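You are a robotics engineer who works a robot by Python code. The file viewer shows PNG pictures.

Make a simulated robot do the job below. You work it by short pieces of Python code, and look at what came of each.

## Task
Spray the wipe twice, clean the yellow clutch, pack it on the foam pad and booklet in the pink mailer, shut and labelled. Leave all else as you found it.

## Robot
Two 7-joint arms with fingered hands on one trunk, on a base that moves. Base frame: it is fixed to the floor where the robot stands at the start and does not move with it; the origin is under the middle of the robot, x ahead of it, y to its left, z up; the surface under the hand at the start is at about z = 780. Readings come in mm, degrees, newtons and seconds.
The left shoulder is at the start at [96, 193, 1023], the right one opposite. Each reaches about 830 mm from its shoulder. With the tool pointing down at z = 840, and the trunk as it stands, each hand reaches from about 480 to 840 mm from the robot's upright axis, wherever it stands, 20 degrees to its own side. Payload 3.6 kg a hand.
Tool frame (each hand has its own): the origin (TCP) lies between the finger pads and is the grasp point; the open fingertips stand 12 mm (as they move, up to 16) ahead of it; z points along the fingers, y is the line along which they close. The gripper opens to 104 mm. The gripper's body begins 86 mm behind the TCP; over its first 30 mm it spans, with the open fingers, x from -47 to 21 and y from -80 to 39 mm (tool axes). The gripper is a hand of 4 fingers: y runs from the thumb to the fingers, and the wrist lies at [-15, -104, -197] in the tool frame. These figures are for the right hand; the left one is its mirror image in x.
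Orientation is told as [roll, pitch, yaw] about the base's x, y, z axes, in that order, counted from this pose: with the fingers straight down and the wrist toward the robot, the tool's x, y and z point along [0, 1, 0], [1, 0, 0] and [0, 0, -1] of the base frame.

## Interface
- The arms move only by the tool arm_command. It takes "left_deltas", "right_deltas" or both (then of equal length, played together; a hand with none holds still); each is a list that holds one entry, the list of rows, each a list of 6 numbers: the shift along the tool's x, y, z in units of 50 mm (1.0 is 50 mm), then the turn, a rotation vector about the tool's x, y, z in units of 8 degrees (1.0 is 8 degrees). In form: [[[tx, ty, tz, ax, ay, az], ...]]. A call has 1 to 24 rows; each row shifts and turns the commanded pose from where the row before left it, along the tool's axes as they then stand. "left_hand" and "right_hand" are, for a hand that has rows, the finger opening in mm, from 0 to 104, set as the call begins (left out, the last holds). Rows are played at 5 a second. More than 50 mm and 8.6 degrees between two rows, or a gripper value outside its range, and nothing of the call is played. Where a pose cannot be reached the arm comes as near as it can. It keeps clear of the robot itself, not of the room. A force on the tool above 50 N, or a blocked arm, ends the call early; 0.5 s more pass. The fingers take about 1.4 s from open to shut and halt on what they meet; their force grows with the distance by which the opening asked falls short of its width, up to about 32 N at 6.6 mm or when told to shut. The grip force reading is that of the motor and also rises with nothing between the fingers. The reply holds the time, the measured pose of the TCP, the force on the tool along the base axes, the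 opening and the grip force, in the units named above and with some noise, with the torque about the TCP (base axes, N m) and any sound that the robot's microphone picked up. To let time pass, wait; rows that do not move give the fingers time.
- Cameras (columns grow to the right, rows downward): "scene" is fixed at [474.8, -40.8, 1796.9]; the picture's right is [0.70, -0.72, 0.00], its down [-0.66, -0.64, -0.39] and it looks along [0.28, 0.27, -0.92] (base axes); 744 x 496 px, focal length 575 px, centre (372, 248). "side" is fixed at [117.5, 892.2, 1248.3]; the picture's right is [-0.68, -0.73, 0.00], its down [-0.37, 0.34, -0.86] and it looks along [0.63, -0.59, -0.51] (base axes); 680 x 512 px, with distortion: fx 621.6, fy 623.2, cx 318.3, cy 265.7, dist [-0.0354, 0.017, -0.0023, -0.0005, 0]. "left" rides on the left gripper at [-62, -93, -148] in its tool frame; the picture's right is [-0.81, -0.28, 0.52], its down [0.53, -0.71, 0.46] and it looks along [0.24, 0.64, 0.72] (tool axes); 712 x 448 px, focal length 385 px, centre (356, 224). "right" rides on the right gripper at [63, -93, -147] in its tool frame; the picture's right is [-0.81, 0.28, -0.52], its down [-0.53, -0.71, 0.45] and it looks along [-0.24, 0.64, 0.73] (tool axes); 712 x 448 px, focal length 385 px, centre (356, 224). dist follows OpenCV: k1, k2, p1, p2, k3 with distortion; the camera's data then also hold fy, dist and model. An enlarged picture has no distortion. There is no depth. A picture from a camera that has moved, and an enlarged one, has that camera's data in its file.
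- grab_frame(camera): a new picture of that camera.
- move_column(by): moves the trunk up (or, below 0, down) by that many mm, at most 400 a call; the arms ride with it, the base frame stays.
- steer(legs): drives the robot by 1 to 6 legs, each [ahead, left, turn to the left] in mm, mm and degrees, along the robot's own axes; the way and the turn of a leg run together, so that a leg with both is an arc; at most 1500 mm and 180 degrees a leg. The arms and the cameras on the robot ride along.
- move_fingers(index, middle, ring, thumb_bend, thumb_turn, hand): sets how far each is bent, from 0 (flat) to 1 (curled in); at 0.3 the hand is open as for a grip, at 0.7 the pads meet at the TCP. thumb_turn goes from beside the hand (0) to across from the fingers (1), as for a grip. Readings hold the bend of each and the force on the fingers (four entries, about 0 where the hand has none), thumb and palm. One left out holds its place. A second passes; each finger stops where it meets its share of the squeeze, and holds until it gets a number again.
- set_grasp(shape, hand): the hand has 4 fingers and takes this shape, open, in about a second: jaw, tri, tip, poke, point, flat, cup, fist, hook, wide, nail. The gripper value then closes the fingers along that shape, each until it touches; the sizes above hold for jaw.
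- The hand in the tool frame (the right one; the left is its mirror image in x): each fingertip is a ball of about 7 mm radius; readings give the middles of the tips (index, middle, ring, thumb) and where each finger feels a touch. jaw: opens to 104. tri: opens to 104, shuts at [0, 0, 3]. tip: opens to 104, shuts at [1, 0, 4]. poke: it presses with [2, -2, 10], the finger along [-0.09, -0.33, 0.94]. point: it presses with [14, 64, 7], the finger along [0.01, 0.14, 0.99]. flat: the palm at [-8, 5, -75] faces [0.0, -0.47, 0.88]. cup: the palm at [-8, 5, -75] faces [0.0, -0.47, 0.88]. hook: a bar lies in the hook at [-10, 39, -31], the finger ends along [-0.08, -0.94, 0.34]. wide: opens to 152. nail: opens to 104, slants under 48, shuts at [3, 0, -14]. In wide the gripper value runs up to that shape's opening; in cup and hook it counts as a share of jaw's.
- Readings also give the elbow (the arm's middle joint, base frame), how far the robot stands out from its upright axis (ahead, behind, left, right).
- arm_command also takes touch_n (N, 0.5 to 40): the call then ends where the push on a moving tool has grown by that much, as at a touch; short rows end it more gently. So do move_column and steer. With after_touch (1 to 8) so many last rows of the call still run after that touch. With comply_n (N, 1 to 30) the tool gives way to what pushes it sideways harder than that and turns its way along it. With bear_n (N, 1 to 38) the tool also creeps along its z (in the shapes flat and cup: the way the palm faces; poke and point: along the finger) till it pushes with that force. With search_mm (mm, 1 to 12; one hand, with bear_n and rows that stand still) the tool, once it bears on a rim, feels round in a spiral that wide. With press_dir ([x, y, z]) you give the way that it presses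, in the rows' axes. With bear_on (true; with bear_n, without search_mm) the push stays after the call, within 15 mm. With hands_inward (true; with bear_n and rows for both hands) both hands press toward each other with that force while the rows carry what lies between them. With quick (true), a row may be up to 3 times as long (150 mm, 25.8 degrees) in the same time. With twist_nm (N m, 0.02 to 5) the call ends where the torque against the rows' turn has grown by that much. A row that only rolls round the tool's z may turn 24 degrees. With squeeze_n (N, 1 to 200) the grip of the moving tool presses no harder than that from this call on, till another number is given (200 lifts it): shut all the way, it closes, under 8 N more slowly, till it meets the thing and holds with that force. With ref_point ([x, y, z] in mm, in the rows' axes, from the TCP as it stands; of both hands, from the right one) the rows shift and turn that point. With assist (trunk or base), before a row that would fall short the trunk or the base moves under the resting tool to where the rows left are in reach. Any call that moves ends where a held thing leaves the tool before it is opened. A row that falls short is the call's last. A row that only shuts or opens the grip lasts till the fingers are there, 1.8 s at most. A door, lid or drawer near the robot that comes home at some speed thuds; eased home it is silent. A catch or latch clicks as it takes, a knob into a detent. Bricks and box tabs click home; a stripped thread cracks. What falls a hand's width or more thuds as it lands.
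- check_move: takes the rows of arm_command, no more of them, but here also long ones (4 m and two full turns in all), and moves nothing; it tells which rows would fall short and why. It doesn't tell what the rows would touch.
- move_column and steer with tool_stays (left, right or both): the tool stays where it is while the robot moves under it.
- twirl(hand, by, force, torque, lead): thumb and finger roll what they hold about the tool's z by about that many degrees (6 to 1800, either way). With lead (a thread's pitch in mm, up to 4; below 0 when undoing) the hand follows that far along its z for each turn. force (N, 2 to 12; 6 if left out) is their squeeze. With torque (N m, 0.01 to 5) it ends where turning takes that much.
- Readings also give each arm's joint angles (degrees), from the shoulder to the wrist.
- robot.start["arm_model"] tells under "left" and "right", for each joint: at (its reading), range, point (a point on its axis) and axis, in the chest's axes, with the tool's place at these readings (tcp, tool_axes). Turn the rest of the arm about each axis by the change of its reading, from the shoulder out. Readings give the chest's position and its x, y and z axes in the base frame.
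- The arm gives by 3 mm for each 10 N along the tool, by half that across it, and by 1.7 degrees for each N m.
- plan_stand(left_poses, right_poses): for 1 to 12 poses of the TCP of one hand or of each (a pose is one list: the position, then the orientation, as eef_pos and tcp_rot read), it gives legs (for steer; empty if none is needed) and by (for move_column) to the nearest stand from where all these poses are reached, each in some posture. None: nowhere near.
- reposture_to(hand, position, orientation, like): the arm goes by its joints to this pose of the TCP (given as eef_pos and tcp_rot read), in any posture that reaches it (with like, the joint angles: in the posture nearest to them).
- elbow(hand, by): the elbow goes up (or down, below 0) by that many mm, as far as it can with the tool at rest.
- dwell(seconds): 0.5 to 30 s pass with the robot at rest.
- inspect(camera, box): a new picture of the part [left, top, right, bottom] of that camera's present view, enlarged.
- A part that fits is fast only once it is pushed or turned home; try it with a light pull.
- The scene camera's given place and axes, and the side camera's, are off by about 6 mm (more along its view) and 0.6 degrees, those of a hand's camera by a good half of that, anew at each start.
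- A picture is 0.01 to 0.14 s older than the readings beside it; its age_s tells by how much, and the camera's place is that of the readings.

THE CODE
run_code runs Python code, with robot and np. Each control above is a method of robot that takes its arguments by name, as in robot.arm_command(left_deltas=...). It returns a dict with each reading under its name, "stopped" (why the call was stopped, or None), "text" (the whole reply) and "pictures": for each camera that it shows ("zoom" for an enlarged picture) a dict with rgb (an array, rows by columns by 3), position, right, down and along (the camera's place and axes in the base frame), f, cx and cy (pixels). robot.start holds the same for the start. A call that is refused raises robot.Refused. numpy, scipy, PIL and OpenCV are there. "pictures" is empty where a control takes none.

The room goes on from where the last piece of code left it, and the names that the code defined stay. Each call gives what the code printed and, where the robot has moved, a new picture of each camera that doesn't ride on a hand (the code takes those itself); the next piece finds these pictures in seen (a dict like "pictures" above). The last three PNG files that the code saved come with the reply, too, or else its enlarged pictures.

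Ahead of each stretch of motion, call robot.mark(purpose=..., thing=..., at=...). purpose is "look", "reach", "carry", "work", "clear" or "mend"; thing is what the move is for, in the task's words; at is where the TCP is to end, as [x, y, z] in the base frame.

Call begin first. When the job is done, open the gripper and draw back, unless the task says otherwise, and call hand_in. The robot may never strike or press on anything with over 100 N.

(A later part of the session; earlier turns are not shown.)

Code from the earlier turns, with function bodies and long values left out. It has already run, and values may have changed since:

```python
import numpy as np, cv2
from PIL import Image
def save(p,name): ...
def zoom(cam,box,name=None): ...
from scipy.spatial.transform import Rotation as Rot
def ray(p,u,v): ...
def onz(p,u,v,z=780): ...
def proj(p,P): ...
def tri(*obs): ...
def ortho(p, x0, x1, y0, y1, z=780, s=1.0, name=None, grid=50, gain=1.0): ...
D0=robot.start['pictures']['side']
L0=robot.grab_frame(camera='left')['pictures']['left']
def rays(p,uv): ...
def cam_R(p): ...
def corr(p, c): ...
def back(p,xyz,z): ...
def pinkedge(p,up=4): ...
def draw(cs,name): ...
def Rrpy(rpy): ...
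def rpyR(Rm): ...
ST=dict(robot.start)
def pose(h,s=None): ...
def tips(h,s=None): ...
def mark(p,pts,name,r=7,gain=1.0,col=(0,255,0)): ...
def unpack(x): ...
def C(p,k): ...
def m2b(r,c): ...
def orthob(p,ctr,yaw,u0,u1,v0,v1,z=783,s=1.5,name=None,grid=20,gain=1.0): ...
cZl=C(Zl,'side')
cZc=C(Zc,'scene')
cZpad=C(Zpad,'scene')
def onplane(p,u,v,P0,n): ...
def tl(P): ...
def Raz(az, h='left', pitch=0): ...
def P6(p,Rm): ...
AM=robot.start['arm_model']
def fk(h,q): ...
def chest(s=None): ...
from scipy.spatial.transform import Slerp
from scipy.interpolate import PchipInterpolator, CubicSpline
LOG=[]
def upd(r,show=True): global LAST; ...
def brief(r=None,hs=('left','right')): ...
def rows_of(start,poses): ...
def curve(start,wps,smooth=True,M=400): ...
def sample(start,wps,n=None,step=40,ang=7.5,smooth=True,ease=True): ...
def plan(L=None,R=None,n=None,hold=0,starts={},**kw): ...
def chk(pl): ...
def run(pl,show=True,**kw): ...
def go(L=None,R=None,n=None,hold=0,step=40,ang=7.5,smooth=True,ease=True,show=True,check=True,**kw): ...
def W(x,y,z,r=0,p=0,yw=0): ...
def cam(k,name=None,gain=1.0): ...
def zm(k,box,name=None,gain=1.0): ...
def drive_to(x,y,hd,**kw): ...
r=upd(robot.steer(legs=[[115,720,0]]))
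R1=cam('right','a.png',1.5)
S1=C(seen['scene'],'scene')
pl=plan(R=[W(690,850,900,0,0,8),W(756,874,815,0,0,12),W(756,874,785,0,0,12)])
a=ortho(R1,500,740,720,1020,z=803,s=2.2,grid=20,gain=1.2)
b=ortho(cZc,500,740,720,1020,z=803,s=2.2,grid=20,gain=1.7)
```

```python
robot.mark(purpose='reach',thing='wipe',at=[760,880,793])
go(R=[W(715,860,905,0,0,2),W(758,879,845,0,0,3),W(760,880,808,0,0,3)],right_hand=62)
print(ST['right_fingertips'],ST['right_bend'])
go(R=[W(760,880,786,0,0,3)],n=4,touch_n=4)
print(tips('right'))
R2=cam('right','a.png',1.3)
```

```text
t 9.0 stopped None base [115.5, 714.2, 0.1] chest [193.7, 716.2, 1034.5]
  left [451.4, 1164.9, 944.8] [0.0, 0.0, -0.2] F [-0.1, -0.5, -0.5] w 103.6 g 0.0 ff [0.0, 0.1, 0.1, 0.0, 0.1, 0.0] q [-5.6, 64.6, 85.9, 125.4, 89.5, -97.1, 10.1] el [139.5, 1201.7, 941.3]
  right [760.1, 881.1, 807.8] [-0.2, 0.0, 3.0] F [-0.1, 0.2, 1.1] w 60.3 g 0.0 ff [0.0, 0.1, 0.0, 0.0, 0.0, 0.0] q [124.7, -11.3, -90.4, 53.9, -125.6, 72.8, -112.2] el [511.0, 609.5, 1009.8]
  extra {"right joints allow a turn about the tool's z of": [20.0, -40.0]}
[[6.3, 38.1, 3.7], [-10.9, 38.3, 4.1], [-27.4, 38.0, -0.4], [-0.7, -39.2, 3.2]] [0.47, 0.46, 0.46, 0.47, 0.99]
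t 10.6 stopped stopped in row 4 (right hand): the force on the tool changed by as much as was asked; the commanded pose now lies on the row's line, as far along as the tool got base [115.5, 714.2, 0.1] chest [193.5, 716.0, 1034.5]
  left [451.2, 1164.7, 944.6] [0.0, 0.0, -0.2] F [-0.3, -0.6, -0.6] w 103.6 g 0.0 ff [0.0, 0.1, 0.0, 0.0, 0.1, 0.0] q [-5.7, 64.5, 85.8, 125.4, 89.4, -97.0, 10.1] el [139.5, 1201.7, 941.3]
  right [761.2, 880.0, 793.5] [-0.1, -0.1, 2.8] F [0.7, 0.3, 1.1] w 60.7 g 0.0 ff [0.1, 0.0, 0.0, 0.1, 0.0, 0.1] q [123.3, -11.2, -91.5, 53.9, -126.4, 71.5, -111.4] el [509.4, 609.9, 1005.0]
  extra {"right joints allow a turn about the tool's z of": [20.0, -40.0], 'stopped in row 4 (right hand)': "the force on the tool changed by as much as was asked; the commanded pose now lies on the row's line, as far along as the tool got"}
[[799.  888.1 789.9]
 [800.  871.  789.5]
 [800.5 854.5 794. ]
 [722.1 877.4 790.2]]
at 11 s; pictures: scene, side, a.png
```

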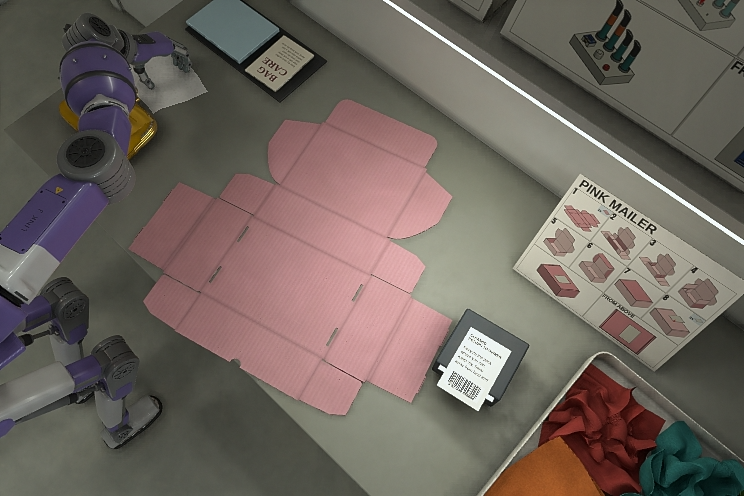

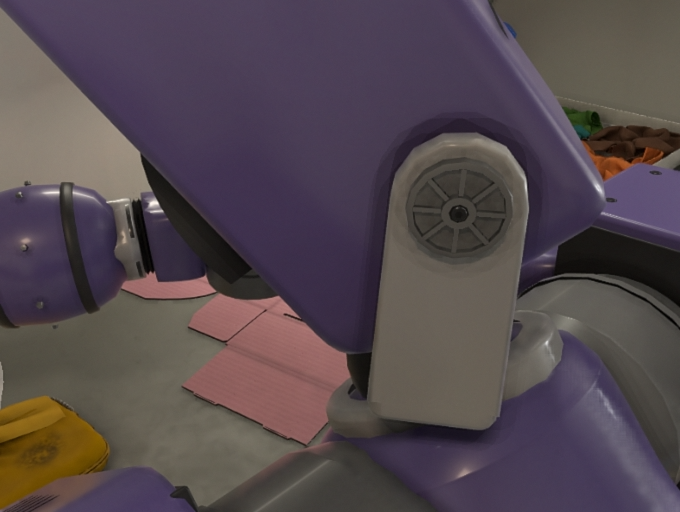

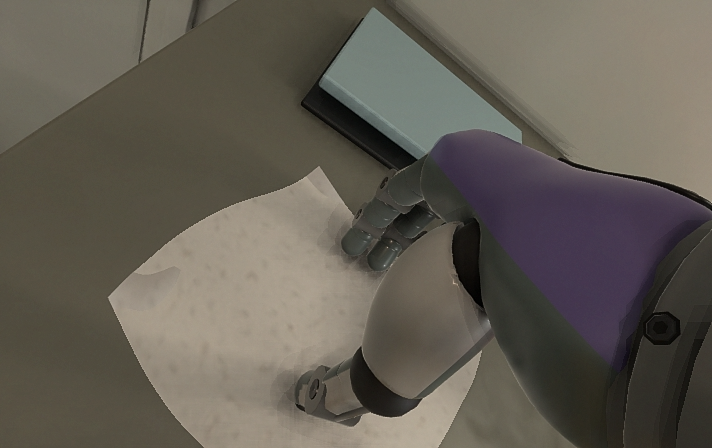

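```python
Z6=[0.0]*6
def still(h,n=1,show=True,**kw): return upd(robot.arm_command(**{h+'_deltas':[[Z6]*n]},**kw),show)
robot.mark(purpose='work',thing='wipe',at=[760,880,791])
still('right',3,bear_n=6)
still('right',6,bear_n=6,right_hand=0)
print(ST['right_fingertips'],ST['right_bend'])
cam('right','a.png',1.3)
```

```text
t 11.6 stopped None base [115.5, 714.2, 0.1] chest [193.2, 716.0, 1034.6]
  left [451.1, 1164.6, 944.8] [0.0, 0.0, -0.2] F [-0.3, -0.7, -0.7] w 103.6 g 0.0 ff [0.1, 0.1, 0.0, 0.1, 0.1, 0.1] q [-5.7, 64.5, 85.8, 125.4, 89.4, -97.0, 10.1] el [139.5, 1201.7, 941.3]
  right [761.8, 879.8, 792.3] [0.1, -0.3, 2.9] F [-0.3, 0.9, 4.0] w 61.5 g 0.0 ff [0.0, 0.0, 0.0, 0.0, 0.0, 0.0] q [123.3, -11.1, -91.5, 54.0, -126.6, 71.2, -111.2] el [509.9, 612.2, 1001.7]
  extra {'left_mean force': [0.23, 0.29, -0.24], 'right_mean force': [0.08, -0.2, 4.51], "right joints allow a turn about the tool's z of": [20.0, -40.0]}
t 13.3 stopped None base [115.5, 714.2, 0.1] chest [193.1, 716.0, 1034.6]
  left [450.9, 1164.6, 944.9] [0.0, 0.0, -0.2] F [0.5, 0.4, 0.3] w 103.6 g 0.0 ff [0.1, 0.1, 0.0, 0.0, 0.0, 0.0] q [-5.7, 64.5, 85.8, 125.4, 89.4, -97.0, 10.1] el [139.5, 1201.7, 941.3]
  right [760.7, 879.5, 792.9] [0.3, 0.2, 2.9] F [-1.5, 1.2, 6.7] w 26.6 g 0.1 ff [0.0, 0.0, 0.0, 0.0, 0.1, 0.0] q [123.3, -11.0, -91.2, 53.9, -126.1, 71.3, -111.5] el [508.4, 610.2, 1005.9]
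  extra {'left_mean force': [0.05, 0.1, 0.08], 'right_mean force': [-0.04, 0.2, 6.22], "right joints allow a turn about the tool's z of": [20.0, -40.0]}
[[6.6, 16.5, 4.6], [-11.1, 17.8, 4.5], [-26.8, 14.9, 0.1], [-0.1, -26.5, 3.3]] [0.63, 0.61, 0.64, 0.57, 1.0]
at 14 s; pictures: scene, side, a.png
```

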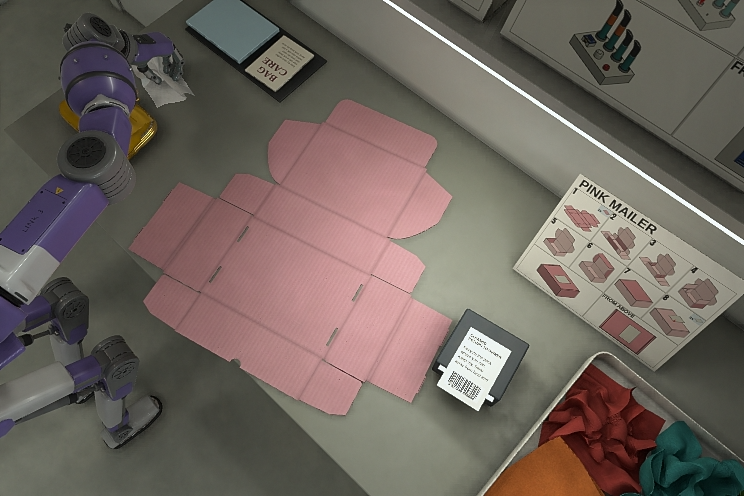

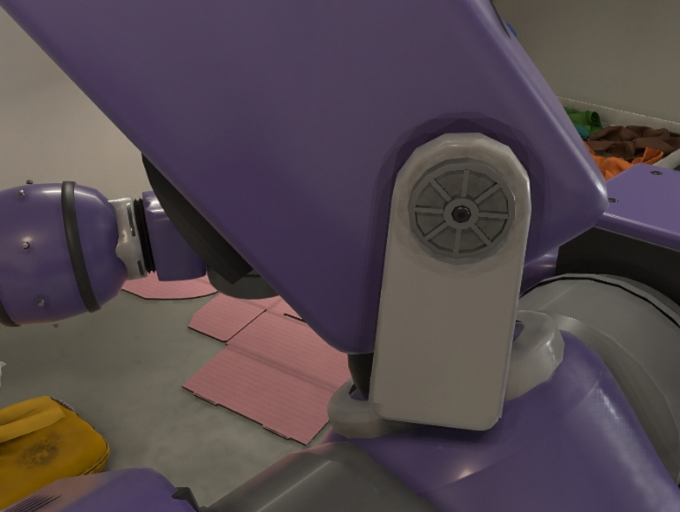

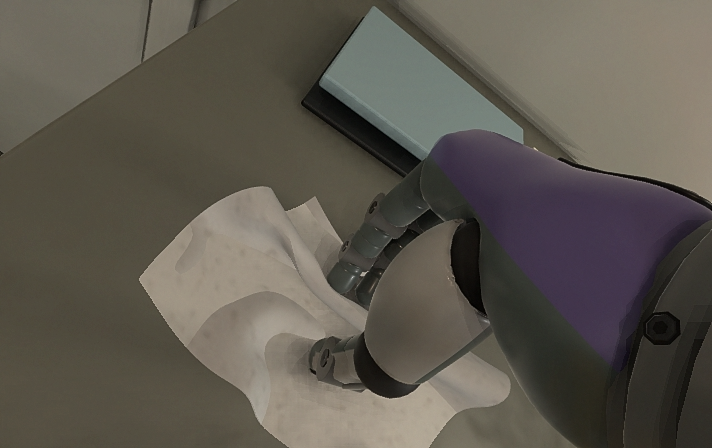

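```python
print(ST.keys())
still('right',5,bear_n=4,right_hand=0)
print(ST['right_fingertips'],ST['right_bend'])
cam('right','a.png',1.3)
zm('scene',[110,35,230,125],'b.png',1.6)
```

```text
dict_keys(['stopped', 'text', 'time', 'left_eef_pos', 'left_tcp_rot', 'left_wrist_force', 'left_moment', 'left_gripper_width', 'left_grasp_force', 'left_shape', 'left_bend', 'left_finger forces', 'left_fingertips', 'left_joint angles', 'left_elbow', 'right_eef_pos', 'right_tcp_rot', 'right_wrist_force', 'right_moment', 'right_gripper_width', 'right_grasp_force', 'right_shape', 'right_bend', 'right_finger forces', 'right_fingertips', 'right_joint angles', 'right_elbow', 'trunk travel left (down, up)', 'robot x, y, heading', 'stands out', 'chest position', 'chest axes', 'pictures', 'arm_model', "right joints allow a turn about the tool's z of", 'stopped in row 4 (right hand)', 'left_mean force', 'right_mean force'])
t 17.2 stopped None base [115.5, 714.2, 0.1] chest [193.3, 716.1, 1034.6]
  left [451.2, 1164.7, 944.8] [0.0, 0.0, -0.2] F [-0.2, 0.4, 0.3] w 103.6 g 0.1 ff [0.0, 0.0, 0.1, 0.0, 0.0, 0.0] q [-5.7, 64.5, 85.8, 125.4, 89.4, -97.0, 10.1] el [139.5, 1201.7, 941.3]
  right [760.4, 879.1, 793.3] [0.3, 0.1, 2.9] F [0.1, -0.8, 4.2] w 0.0 g 32.1 ff [0.0, 0.0, 0.1, 0.0, 0.0, 0.0] q [123.3, -11.0, -91.3, 53.9, -126.2, 71.3, -111.5] el [508.4, 610.2, 1005.9]
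  extra {'left_mean force': [-0.04, 0.14, 0.03], 'right_mean force': [0.22, 0.28, 4.88], "right joints allow a turn about the tool's z of": [20.0, -40.0]}
[[6.1, 2.0, 4.8], [-11.4, 2.6, 3.6], [-26.9, -0.3, 1.9], [-0.2, -9.7, 3.2]] [0.7, 0.71, 0.71, 0.69, 1.0]
at 17 s; pictures: scene, side, a.png, b.png
```

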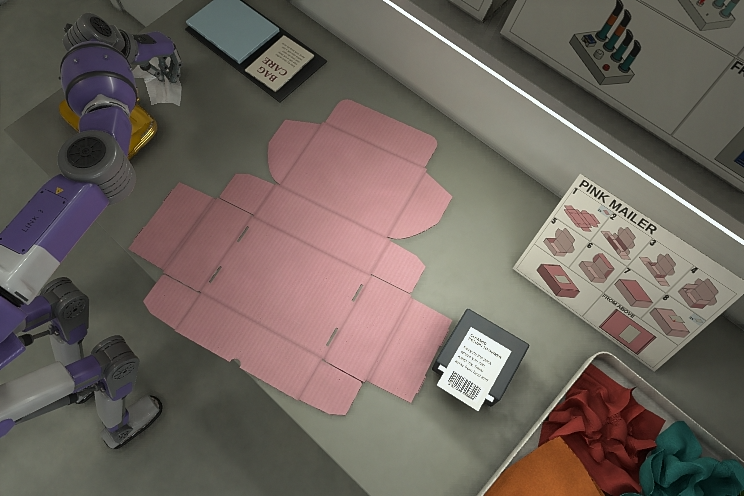

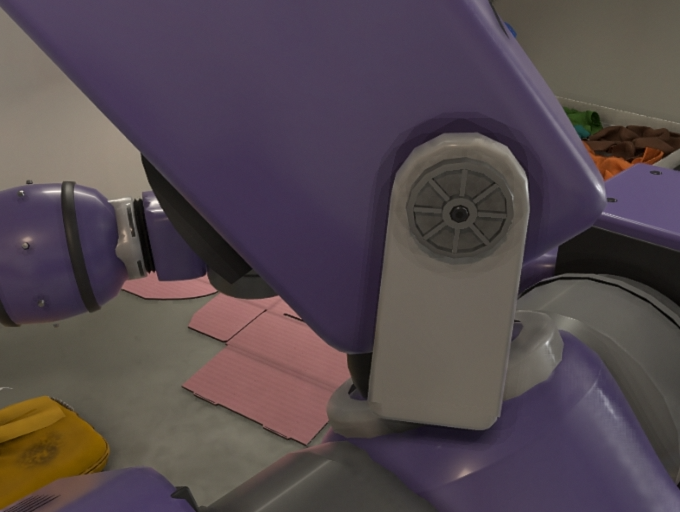

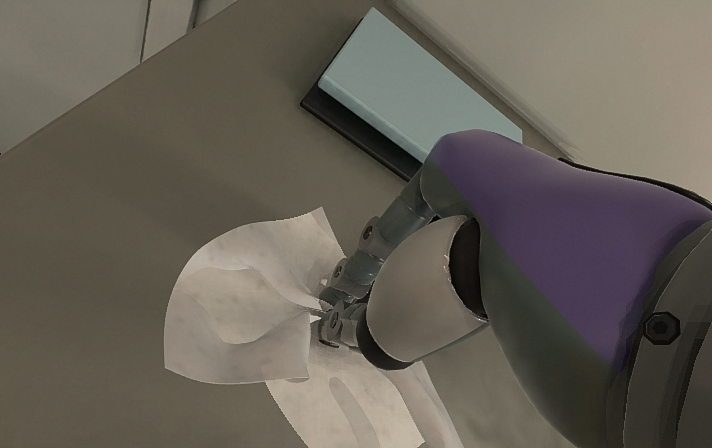

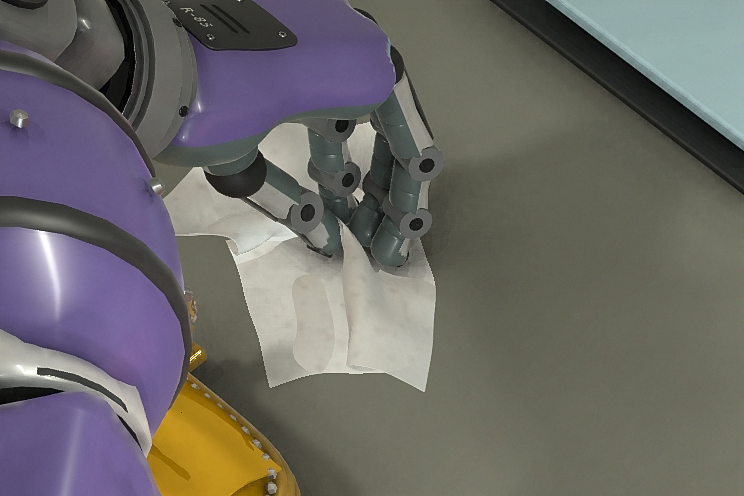

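```python
def Rz(a): return Rot.from_euler('z',a,degrees=True).as_matrix()
def tonow(pz,stand):
    # world pose as seen from a stand -> the same pose relative to the robot where it is now
    x0,y0,h0=ST['robot x, y, heading']; Q=Rz(h0-stand[2])
    return (Q@(pz[0]-np.array([stand[0],stand[1],0]))+np.array([x0,y0,0]),Q@pz[1])
def reach(h,pz,n=6):
    pl=plan(**{'L' if h=='left' else 'R':[pz]},n=n,ease=False); return robot.check_move(**pl)['text']
NECK=np.array([1010,-537,929.])
for stand in [(150,-330,-15),(150,-330,-25),(170,-380,-15)]:
  for az,dep in [(-45,48),(-55,10)]:
    Rm=Raz(az); pz=tonow((NECK+Rm[:,2]*dep,Rm),stand)
    print(stand,az,dep,reach('left',pz,16).split('left fingertips')[0][-420:])
```

```text
(150, -330, -15) -45 48 left hand would fall short: row 10, 11, 12, 13, 14, 15, 16 (row 10: the arm would meet the other arm; short by 16.0 mm and 2.0 degrees; the last pose is in reach with the trunk moved by -200.0 mm; with assist the robot looks for a place from which the rows are in reach)

(150, -330, -15) -55 10 left hand would fall short: row 11, 12, 13, 14, 15, 16 (row 11: the arm would meet the other arm; short by 35.0 mm and 5.0 degrees; the last pose is in reach with the trunk moved by -150.0 mm; with assist the robot looks for a place from which the rows are in reach)

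(150, -330, -25) -45 48 left hand would fall short: row 12, 13, 14, 15, 16 (row 12: the arm would meet the other arm; short by 26.0 mm and 4.0 degrees; the last pose is in reach with the trunk moved by -150.0 mm; with assist the robot looks for a place from which the rows are in reach)

(150, -330, -25) -55 10 left hand would fall short: row 13, 14, 15, 16 (row 13: the arm would meet the other arm; short by 14.0 mm and 2.0 degrees; the last pose is in reach with the trunk moved by -100.0 mm; with assist the robot looks for a place from which the rows are in reach)

(170, -380, -15) -45 48 left hand would fall short: row 11, 12, 13, 14, 15, 16 (row 11: the arm would meet the other arm; short by 37.0 mm and 5.0 degrees; the last pose is in reach with the trunk moved by -150.0 mm; with assist the robot looks for a place from which the rows are in reach)

(170, -380, -15) -55 10 left hand would fall short: row 11, 12, 13, 14, 15, 16 (row 11: the arm would meet the other arm; short by 5.0 mm and 1.0 degrees; the last pose is in reach with the trunk moved by -150.0 mm; with assist the robot looks for a place from which the rows are in reach)
at 17 s; pictures: scene, side
```

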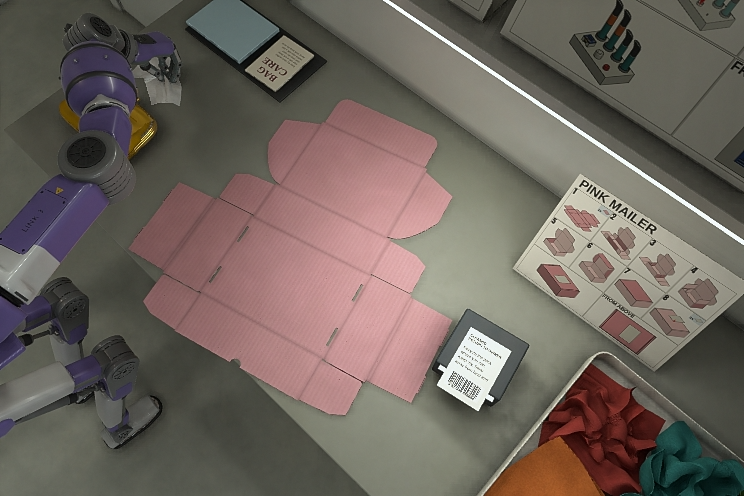

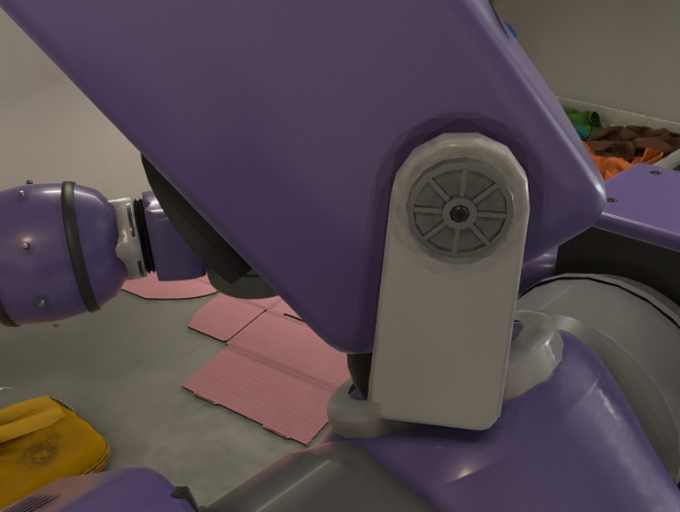

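```python
def ik(h,pz,q0,ch=None,elbow=None,it=60):
    cp,cR=ch or chest(); pt=cR.T@(pz[0]-cp); Rt=cR.T@pz[1]; rg=np.array(AM[h]['range']); q=np.array(q0,float)
    for _ in range(it):
        p,Rm,pts,ax=fk(h,q); e=np.r_[(pt-p)/300,Rot.from_matrix(Rt@Rm.T).as_rotvec()]
        J=np.r_[np.cross(ax,p-pts).T/300,ax.T]; Jp=J.T@np.linalg.inv(J@J.T+1e-4*np.eye(6)); dq=Jp@e
        if elbow is not None:
            Je=np.cross(ax,pts[3]-pts).T/300; Je[:,3:]=0; N=np.eye(7)-Jp@J
            dq+=0.5*N@np.linalg.pinv(Je@N,rcond=0.3)@((cR.T@(np.array(elbow)-cp)-pts[3])/300)*0.5
        m=np.abs(dq).max(); dq*=min(1,0.25/max(m,1e-9)); q=np.clip(q+np.degrees(dq),rg[:,0],rg[:,1])
        if m<1e-4: break
    p,Rm,pts,ax=fk(h,q)
    return q,np.linalg.norm(pt-p),np.degrees(Rot.from_matrix(Rt@Rm.T).magnitude()),cp+pts@cR.T
def track(h,wps,q0=None,ch=None,start=None,verbose=True):
    q=np.array(q0 if q0 is not None else ST[h+'_joint angles'],float)
    for pz in sample(start or pose(h),wps,ease=False):
        q,e,a,pts=ik(h,pz,q,ch,it=15)
    if verbose: print(h,'q',q,'err',round(e,1),round(a,1),'elbow',pts[3],'wrist',pts[5])
    return q,pts
def rel(x,y,z,Rm,stand=None):
    x0,y0,h0=stand or ST['robot x, y, heading']; return (Rz(h0)@np.array([x,y,z],float)+np.array([x0,y0,0]),Rz(h0)@Rm)
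b=np.r_[ST['robot x, y, heading'][:2],0]
carry=rel(455,-30,985,Raz(72,'right'))
wp=[W(752,868,880,0,0,3),(np.array([690,800,960.]),Slerp([0,1],Rot.from_matrix([Rrpy([0,0,3]),carry[1]]))([0.35]).as_matrix()[0]),carry]
q,pts=track('right',wp); print(pts[3]-b,pts[5]-b, rpyR(carry[1]))
chk(plan(R=wp))
for el in [(150,-260,730),(200,-330,760),(100,-450,850)]:
    q,e,a,pts=ik('right',carry,q,elbow=b+el,it=200); print(q,e,a,pts[3]-b)
lp=rel(470,230,1010,Raz(-38))
q,pts=track('left',[lp]); print(pts[3]-b); chk(plan(L=[lp]))
```

```text
right q [  54.1   46.7  -25.7  144.  -164.    47.3  -49.2] err 60.9 7.7 elbow [299.9 304.8 817.3] wrist [440.4 518.9 952.4]
[ 184.4 -409.4  817.3] [ 324.9 -195.3  952.4] [ 90.    0.  -17.9]
16 rows: right hand would fall short: row 14, 15, 16 (row 14: joint 4 at its end (1 is at the shoulder); short by 13.0 mm and 5.0 degrees; the last pose is in reach with the trunk moved by 100.0 mm; with assist the robot looks for a place from which the rows are in reach)
right fingertips at the last pose, as now bent (base frame): [[574.0, 688.0, 989.0], [574.0, 688.0, 972.0], [571.0, 686.0, 956.0], [562.0, 691.0, 983.0]]
[  43.2   13.7   -7.   144.  -147.3   62.5  -90.2] 55.79433698576746 7.315444857719751 [ 156.1 -261.   723.7]
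[  46.3   29.6  -14.1  144.  -153.9   54.   -72.8] 59.68036752288929 7.320239463315797 [ 166.5 -338.6  756.2]
[  56.    49.3  -28.3  144.  -164.    46.6  -44.9] 60.24517194351196 8.792412333088373 [ 187.8 -418.3  828.9]
left q [ 23.3  39.7  22.  144.   15.9 -59.8 124.9] err 129.9 15.9 elbow [ 182.5 1116.5  789.7] wrist [ 405.4 1033.7  954.9]
[ 67.  402.3 789.7]
15 rows: left hand would fall short: row 10, 11, 12, 13, 14, 15 (row 10: joint 4 at its end (1 is at the shoulder); short by 17.0 mm and 6.0 degrees; the last pose is in reach with the trunk moved by 150.0 mm; with assist the robot looks for a place from which the rows are in reach)
left fingertips at the last pose, as now bent (base frame): [[624.0, 989.0, 1016.0], [625.0, 990.0, 999.0], [623.0, 993.0, 982.0], [551.0, 898.0, 1010.0]]
at 17 s; pictures: scene, side
```

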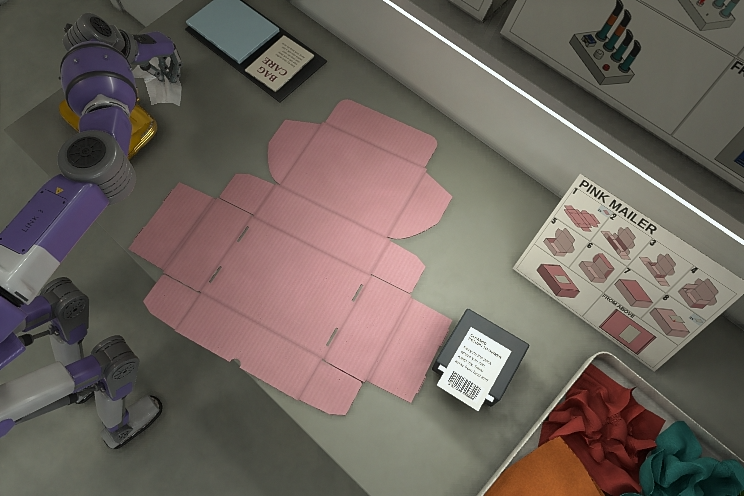

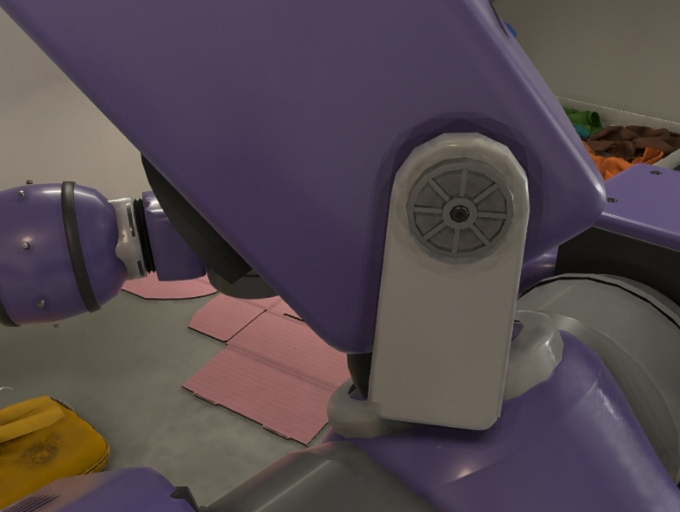

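```python
Zn=zm('scene',[30,270,210,460],'a.png',2.0)
for q4 in (2,20,40,60,90,120,144):
    q=np.array(AM['right']['at']); q[3]=q4; pts=fk('right',q)[2]; print(q4,np.linalg.norm(pts[5]-pts[1]).round())
cD=C(D0,'side')
print('shelf1 corner',tri((cD,502,368),(C(L0,'left'),674,160)))
print('shelf2',tri((cD,480,484),(C(L0,'left'),662,255)))
a=np.clip(np.asarray(L0['rgb'])*2.0,0,255).astype(np.uint8); Image.fromarray(a).save('b.png')
a=np.clip(np.asarray(D0['rgb'])*2.0,0,255).astype(np.uint8); Image.fromarray(a).save('c.png')
```

```text
2 601.0
20 601.0
40 584.0
60 549.0
90 466.0
120 351.0
144 242.0
shelf1 corner (array([484.1, 165.3, 617.8]), [0.3, 0.3])
shelf2 (array([481.9, 165.5, 351.6]), [0.4, 0.4])
at 17 s; pictures: a.png, b.png, c.png
```

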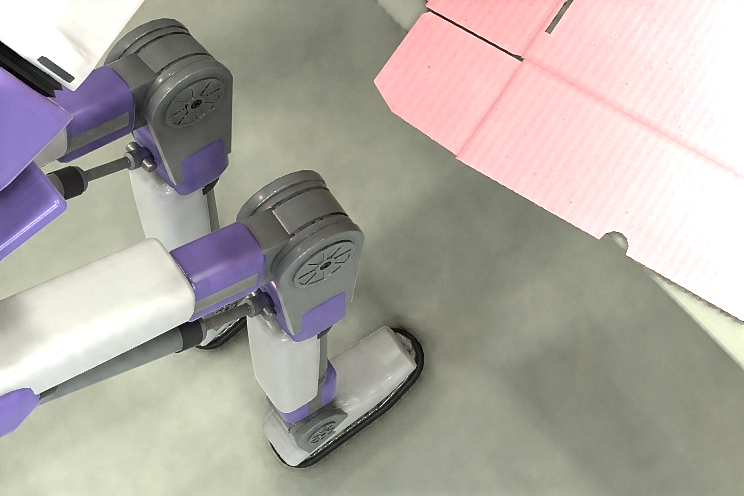

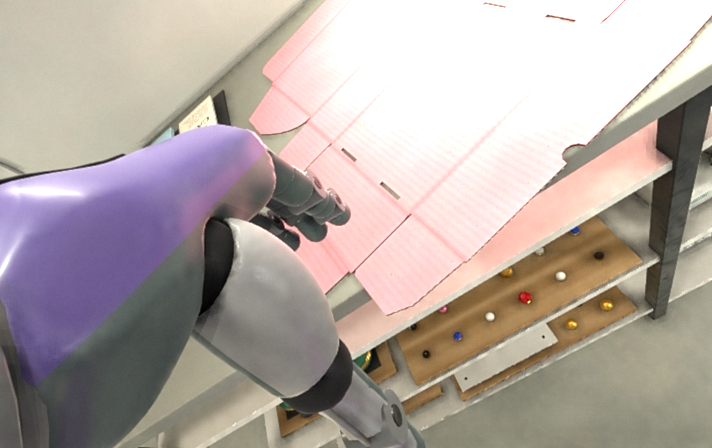

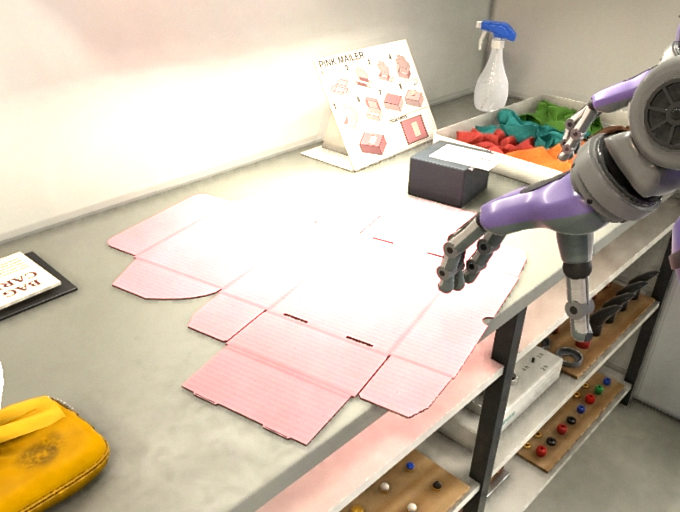

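```python
print(onz(Zn,405,330,15),onz(Zn,290,462,10),onz(Zn,320,433,70))
for z in (340,380,420,460): print(z,onz(Zn,325,265,z),onz(Zn,196,103,z),onz(Zn,358,232,z))
STAND=(195,-315,-20)
def standchest(st,dz=0,dx=0):
    cR=np.array(robot.start['chest axes']).T; return (Rz(st[2])@np.array([79.9+dx,0,1034.1+dz])+[st[0],st[1],0],Rz(st[2])@cR)
carry=rel(545,-45,985,Raz(58,'right'))
wp=[W(752,868,880,0,0,3),(np.array([715,790,960.]),Slerp([0,1],Rot.from_matrix([Rrpy([0,0,3]),carry[1]]))([0.35]).as_matrix()[0]),carry]
q,pts=track('right',wp); print(pts[3]-b,pts[5]-b, rpyR(carry[1]))
chk(plan(R=wp))
cw=rel(545,-45,985,Raz(58,'right'),STAND); print(cw[0])
for el in [(190,-240,730),(200,-330,760)]:
    q,e,a,pts=ik('right',cw,q,ch=standchest(STAND),elbow=rel(*el,np.eye(3),STAND)[0],it=200); print(q,e,a,pts[3],pts[5])
lp=rel(610,190,1000,Raz(-38))
q,pts=track('left',[lp]); print(pts[3]-b); chk(plan(L=[lp]))
lw=rel(610,190,1000,Raz(-38),STAND); Rm=Raz(-58)
print(lw[0]); track('left',[(NECK-Rm[:,2]*70,Rm),(NECK+Rm[:,2]*35,Rm)],q0=q,ch=standchest(STAND),start=lw)
```

```text
[204.6 629.2  15. ] [ 23.7 607.1  10. ] [ 79.7 586.7  70. ]
340 [237.3 612.7 340. ] [244.2 839.9 340. ] [279.  615.8 340. ]
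380 [243.8 594.9 380. ] [250.5 815.8 380. ] [284.3 597.9 380. ]
420 [250.2 577.  420. ] [256.7 791.7 420. ] [289.6 580.  420. ]
460 [256.7 559.2 460. ] [263.  767.7 460. ] [294.9 562.  460. ]
right q [  59.8   29.   -25.1  139.5 -164.    58.1  -58.1] err 31.2 10.4 elbow [342.  382.9 776.2] wrist [465.3 557.2 971.7]
[ 226.5 -331.3  776.2] [ 349.8 -157.   971.7] [ 90.    0.  -31.9]
16 rows: right hand would fall short: row 14, 15 (row 14: joint 5 at its end (1 is at the shoulder); short by 4.0 mm and 2.0 degrees; another posture of the arm reaches the last pose; with assist the robot looks for a place from which the rows are in reach)
right fingertips at the last pose, as now bent (base frame): [[664.0, 673.0, 989.0], [664.0, 673.0, 972.0], [661.0, 671.0, 956.0], [654.0, 678.0, 983.0]]
[ 691.7 -543.7  985. ]
[  52.1    7.9  -12.4  139.5 -164.    61.6  -84.9] 12.475928514036342 3.7983841084539494 [ 309.7 -600.8  730.9] [ 471.7 -583.   970.2]
[  56.7   22.8  -20.9  139.8 -164.    59.   -66.1] 26.29091306324822 8.539511117527566 [ 298.9 -676.2  757.3] [ 470.4 -583.   971.1]
left q [-66.  111.8 100.  131.7  -7.6 -62.5 172. ] err 26.0 8.5 elbow [ 350.7 1187.4  996.2] wrist [ 506.4  943.4 1002.7]
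[235.2 473.2 996.2]
15 rows: left hand would fall short: row 13, 14, 15 (row 13: the arm would meet the other arm; short by 24.0 mm and 6.0 degrees; the last pose is in reach with the trunk moved by -50.0 mm; with assist the robot looks for a place from which the rows are in reach)
left fingertips at the last pose, as now bent (base frame): [[764.0, 950.0, 1006.0], [765.0, 950.0, 989.0], [763.0, 953.0, 972.0], [692.0, 858.0, 1000.0]]
[ 833.2 -345.1 1000. ]
left q [-66.  147.  105.9  62.4 -18.3 -41.9 172. ] err 213.9 19.1 elbow [ 656.6 -122.2  968.7] wrist [ 871.6 -316.   975.8]
at 17 s; pictures: scene, side
```

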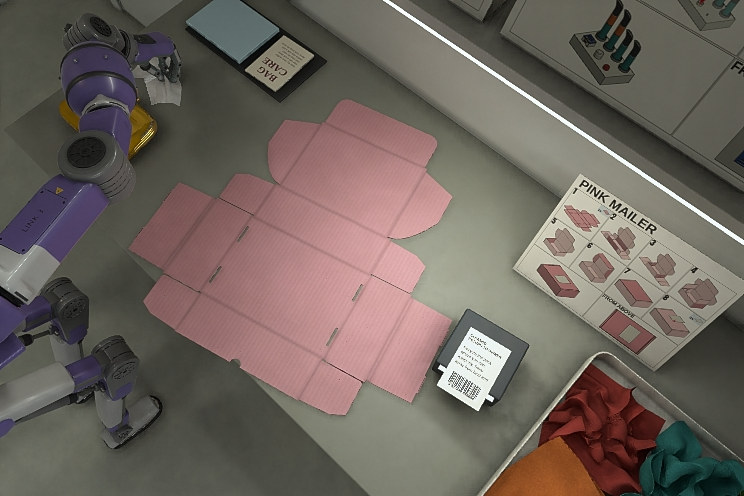

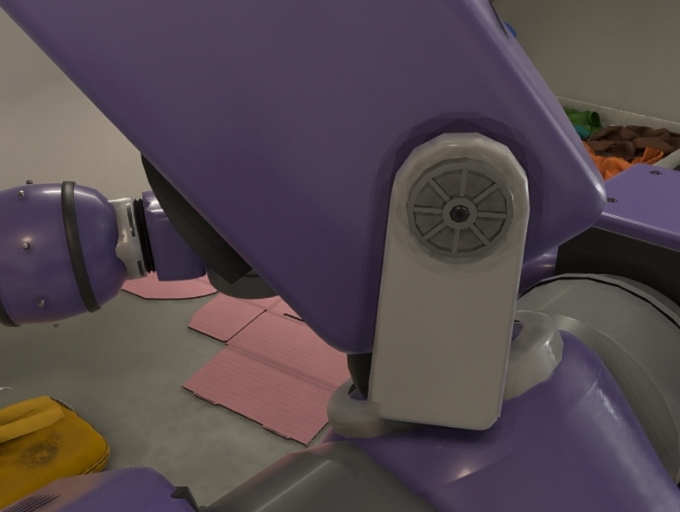

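```python
robot.mark(purpose='carry',thing='wipe',at=[745,840,950])
go(R=[W(760,877,860,0,0,3),W(745,840,950,8,-8,3)],step=35)
cam('right','a.png',1.3)
Zw=zm('scene',[60,20,240,140],'b.png',1.6)
cam('left','c.png',1.4)
```

```text
t 18.9 stopped None base [115.5, 714.2, 0.1] chest [193.7, 716.2, 1034.5]
  left [451.5, 1164.8, 944.6] [0.0, 0.0, -0.2] F [0.1, 0.0, 0.4] w 103.6 g 0.1 ff [0.1, 0.0, 0.0, 0.1, 0.0, 0.0] q [-5.7, 64.5, 85.8, 125.4, 89.5, -97.0, 10.1] el [139.5, 1201.7, 941.3]
  right [743.8, 840.8, 949.5] [7.7, -7.9, 3.1] F [-0.1, 0.4, 0.5] w 0.0 g 32.2 ff [0.0, 0.0, 0.0, 0.0, 0.0, 0.1] q [135.9, 4.6, -83.1, 79.2, -123.3, 78.6, -104.5] el [520.2, 527.7, 1076.7]
  extra {"right joints allow a turn about the tool's z of": [50.0, -50.0]}
at 19 s; pictures: scene, side, a.png, b.png, c.png
```

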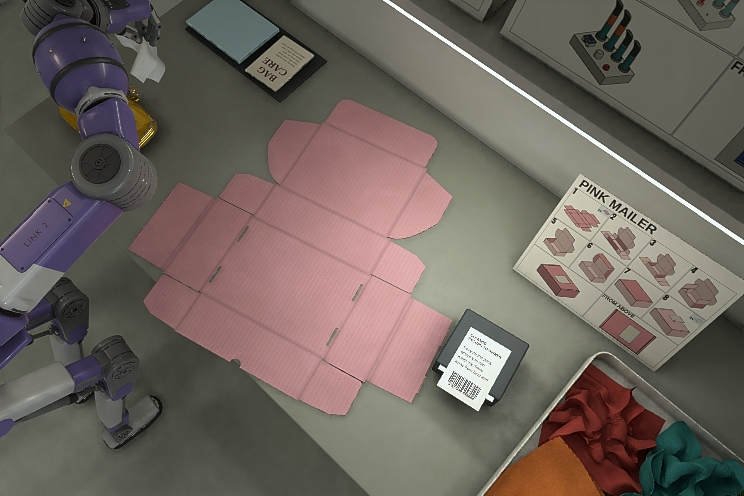

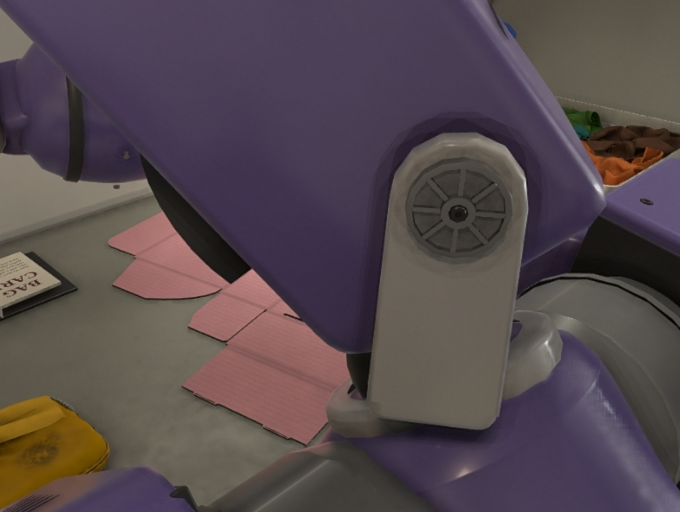

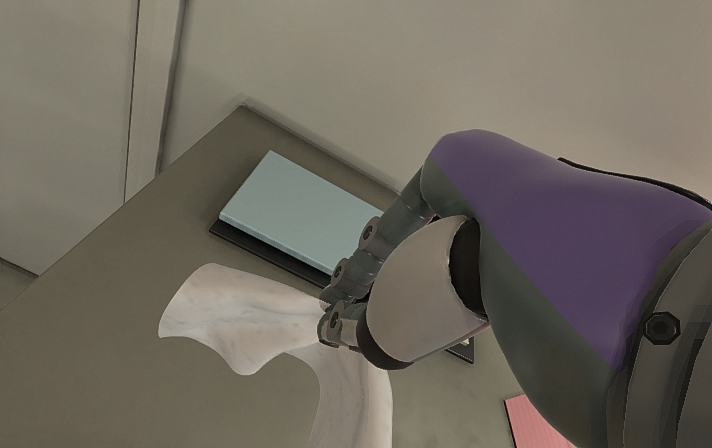

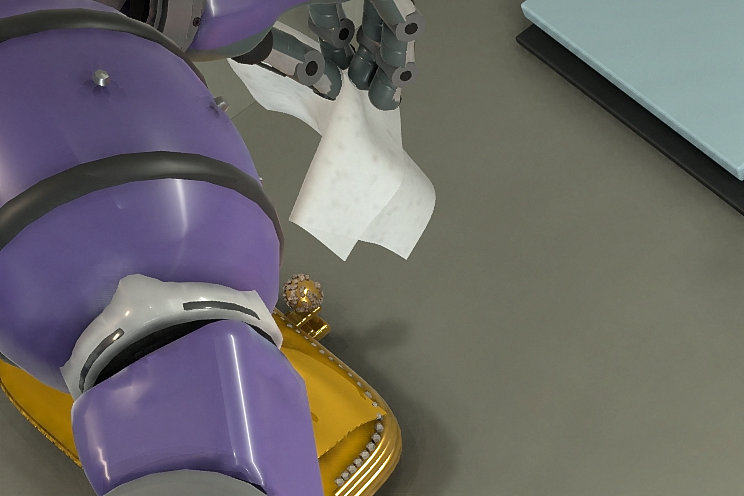

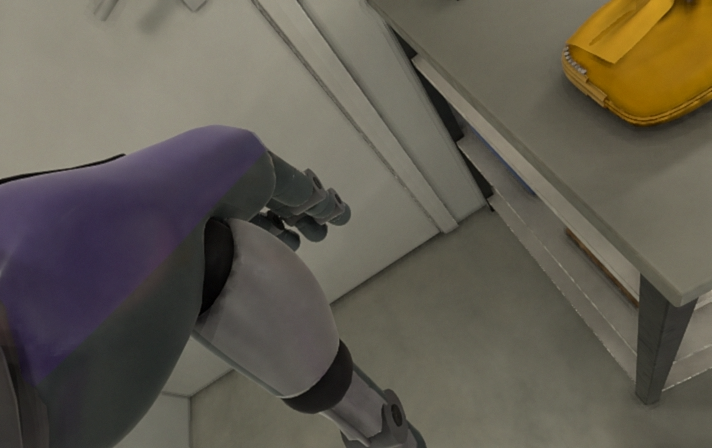

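```python
STAND=(232,-205,-33)
def mixR(A,B,t): return Slerp([0,1],Rot.from_matrix([A,B]))([t]).as_matrix()[0]
def sols(h,pz,ch=None,n=40,seed=0):
    rng=np.random.default_rng(seed); rg=np.array(AM[h]['range']); out=[]
    for _ in range(n):
        q,e,a,pts=ik(h,pz,rng.uniform(rg[:,0]*0.8,rg[:,1]*0.8),ch,it=80)
        if e<1 and a<0.5: out.append((q,pts))
    return out
for pit in(-35,-50):
    carry=rel(510,20,1150,Rrpy([10,pit,5]))
    q,pts=track('right',[carry]); print(pts[3]-b,pts[5]-b,'world elbow',rel(*(pts[3]-b),np.eye(3),STAND)[0])
lp=rel(595,250,1000,Raz(-25))
chk(plan(L=[lp],R=[carry]))
for q,pts in sorted(sols('left',lp,n=30),key=lambda s:s[1][3][2]): print(q,pts[3]-b)
Rm=Raz(-58); print('grip')
for q,pts in sorted(sols('left',(NECK+Rm[:,2]*35,Rm),ch=standchest(STAND),n=30),key=lambda s:s[1][3][2]): print(q,pts[3])
```

```text
right q [ 153.5   29.4  -70.2  120.3 -124.4   90.8  -95.9] err 0.0 0.0 elbow [ 459.6  394.  1159.6] wrist [ 435.1  668.9 1247.1]
[ 344.1 -320.2 1159.6] [ 319.6  -45.3 1247.1] world elbow [ 346.2 -660.9 1159.6]
right q [ 152.5   31.5  -76.2  130.6 -142.9   90.4  -88.7] err 0.0 0.0 elbow [ 458.9  384.  1150.8] wrist [ 416.7  667.2 1193.2]
[ 343.4 -330.2 1150.8] [ 301.2  -47.  1193.2] world elbow [ 340.1 -668.9 1150.8]
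16 rows: every row is in reach
left fingertips at the last pose, as now bent (base frame): [[737.0, 1017.0, 1006.0], [739.0, 1017.0, 989.0], [736.0, 1020.0, 972.0], [687.0, 911.0, 1000.0]]
right fingertips at the last pose, as now bent (base frame): [[629.0, 741.0, 1148.0], [633.0, 725.0, 1146.0], [633.0, 708.0, 1144.0], [622.0, 735.0, 1139.0]]
[ 54.7  13.2   3.8 135.2  -4.8 -65.3 103.3] [215.8 267.2 742.8]
[ 58.   -7.8  14.5 135.2  -1.4 -64.1  78.3] [233.3 159.2 743.7]
[ 54.6  15.1   2.8 135.2  -5.1 -65.5 105.6] [214.5 277.1 744.9]
[ 62.3 -20.2  22.2 135.2   0.9 -64.   62.7] [246.5  96.8 766.4]
[ 58.8  46.7 -16.1 135.2  -8.2 -69.6 142.3] [203.5 416.1 829.4]
[ 59.8  48.9 -18.  135.2  -8.3 -69.9 144.8] [203.5 423.6 838.4]
[ 88.8  69.2 -56.2 135.2  -8.3 -73.8 172. ] [210.3 477.5 953.4]
[ 131.2   71.9 -103.5  135.2   -7.5  -75.9 -172. ] [ 219.3  482.1 1025.3]
[ -48.   108.2   75.7  135.2   -7.5  -75.9 -172. ] [ 219.5  482.  1026.6]
grip
[ 89.7  -5.4  -6.   53.8 129.6  26.3 -41. ] [ 622.  -267.4  858.2]
[ 89.6 -10.7   5.   53.8 -53.3 -21.8 130.3] [ 607.1 -285.3  860. ]
[ 91.6   2.2 -22.3  53.8 135.4  32.6 -29.4] [ 645.  -242.5  864.4]
[ 92.5 -20.5  27.   53.8 -52.7 -12.8 108. ] [ 582.7 -318.8  876.7]
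[ 96.2   9.6 -40.8  53.8 -36.8 -38.7 162.9] [ 669.3 -219.9  883. ]
[ 96.2   9.6 -40.9  53.8 -36.8 -38.7 162.9] [ 669.3 -219.8  883. ]
[101.2  13.9 -55.4  53.8 -30.4 -42.6 171.9] [ 685.  -207.7  903.7]
[101.2  14.  -55.6  53.8 -30.3 -42.7 172. ] [ 685.2 -207.6  904. ]
[ 112.4   18.1  -82.8   53.8  -18.   -47.8 -172. ] [ 704.2 -199.3  950. ]
[ 112.4   18.1  -82.8   53.8  -18.   -47.8 -172. ] [ 704.2 -199.3  950. ]
[ 112.4   18.1  -82.8   53.8  -18.   -47.8 -172. ] [ 704.2 -199.3  950. ]
[114.3  18.2 -87.1  53.8 164.   48.3  10.4] [ 705.9 -199.6  957.6]
at 19 s; pictures: scene, side
```

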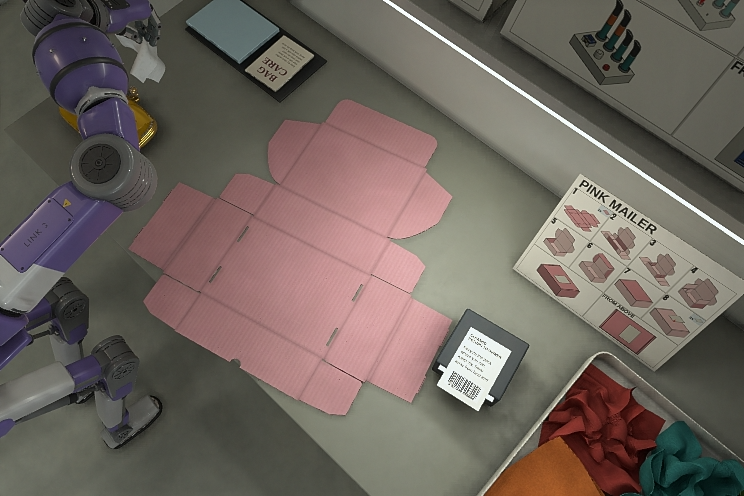

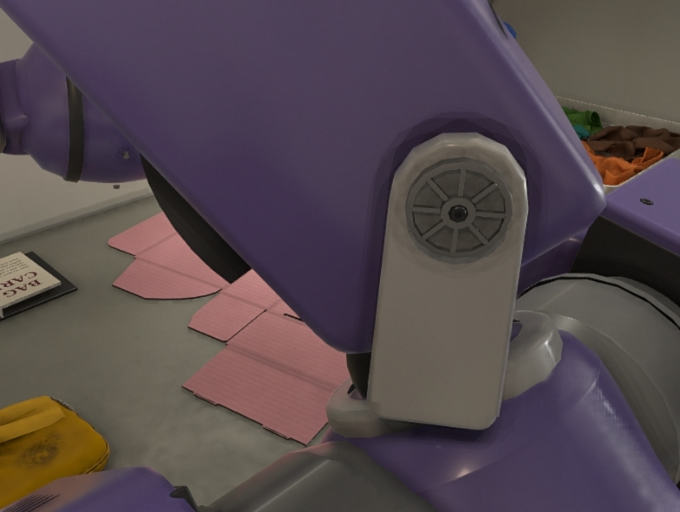

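```python
def Rgrip(az,th=24,ph=10): return Raz(az)@Rot.from_euler('y',th,degrees=True).as_matrix()@Rot.from_euler('z',ph,degrees=True).as_matrix()
GP=np.array([11,-3,-17.])
def gpose(P,Rm): return (np.array(P,float)-Rm@GP,Rm)
Rg=Rgrip(-58); G0=np.array([1010,-537,917.]); ap=np.array([np.cos(np.radians(-58)),np.sin(np.radians(-58)),0])
lw=gpose(G0-ap*265+[0,0,75],Rg); lp=tonow(lw,STAND); print(lw[0],lp[0]-b,rpyR(lp[1]))
carry=rel(580,55,1145,Rrpy([5,-35,5]))
q,pts=track('right',[carry]); print('world elbow',rel(*(pts[3]-b),np.eye(3),STAND)[0])
print('grip')
for q,pts in sorted(sols('left',gpose(G0,Rg),ch=standchest(STAND),n=24),key=lambda s:s[1][3][2]): print(q,pts[3],pts[5])
chk(plan(L=[lp],R=[carry]))
```

```text
[ 881.1 -328.8  995.5] [611.4 250.8 995.5] [-65.7  -9.1  61. ]
right q [ 152.8   19.7  -76.9  103.7 -130.6   86.1 -101.7] err 0.0 0.0 elbow [ 478.7  444.4 1161.6] wrist [ 501.5  720.6 1245. ]
world elbow [ 389.7 -629.1 1161.6]
grip
[ 91.4  -5.6  -3.7  62.  -27.5 -44.2  92.4] [ 626.1 -270.1  866.4] [ 833.9 -442.6  970.6]
[ 91.5  -5.   -4.9  62.  -27.  -44.5  93.3] [ 628.  -267.8  866.5] [ 833.9 -442.6  970.6]
[ 91.4  -8.7   1.6  62.  150.4  42.7 -91.8] [ 617.4 -280.7  867.2] [ 834.  -442.6  970.6]
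[ 92.5   0.7 -14.9  62.  -22.7 -47.2 101.1] [ 644.8 -248.1  869.6] [ 833.9 -442.6  970.6]
[ 93.    2.4 -18.1  62.  -21.3 -47.9 103.5] [ 650.  -242.1  871.6] [ 833.9 -442.6  970.6]
[ 93.5 -19.1  21.   62.  -36.2 -36.4  73. ] [ 588.7 -317.2  881.5] [ 834.  -442.6  970.6]
[ 95.6   8.2 -29.6  62.  164.   50.1 -67.8] [ 668.  -222.2  882.9] [ 834.  -442.6  970.6]
[ 95.6   8.3 -29.6  62.  164.   50.1 -67.7] [ 668.2 -222.   883. ] [ 834.  -442.6  970.6]
[125.4  22.7 -98.3  62.   13.4 -50.9 157.6] [ 719. -180. 1011.] [ 833.9 -442.6  970.6]
[ 128.6   22.1 -104.8   62.  -164.    50.1  -18.3] [ 718.5 -182.6 1024.3] [ 834.  -442.6  970.6]
[ 140.2   16.3 -130.5   62.  -154.1   45.3   -1.4] [ 706.5 -204.4 1074.8] [ 834.  -442.6  970.6]
[ 145.    11.3 -143.7   62.    30.7  -41.8 -172. ] [ 694.  -222.7 1096.6] [ 833.9 -442.6  970.6]
13 rows: every row is in reach
left fingertips at the last pose, as now bent (base frame): [[759.0, 1012.0, 1009.0], [755.0, 1018.0, 993.0], [748.0, 1026.0, 980.0], [701.0, 913.0, 985.0]]
right fingertips at the last pose, as now bent (base frame): [[699.0, 776.0, 1141.0], [702.0, 759.0, 1140.0], [701.0, 743.0, 1140.0], [690.0, 770.0, 1135.0]]
at 19 s; pictures: scene, side
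```

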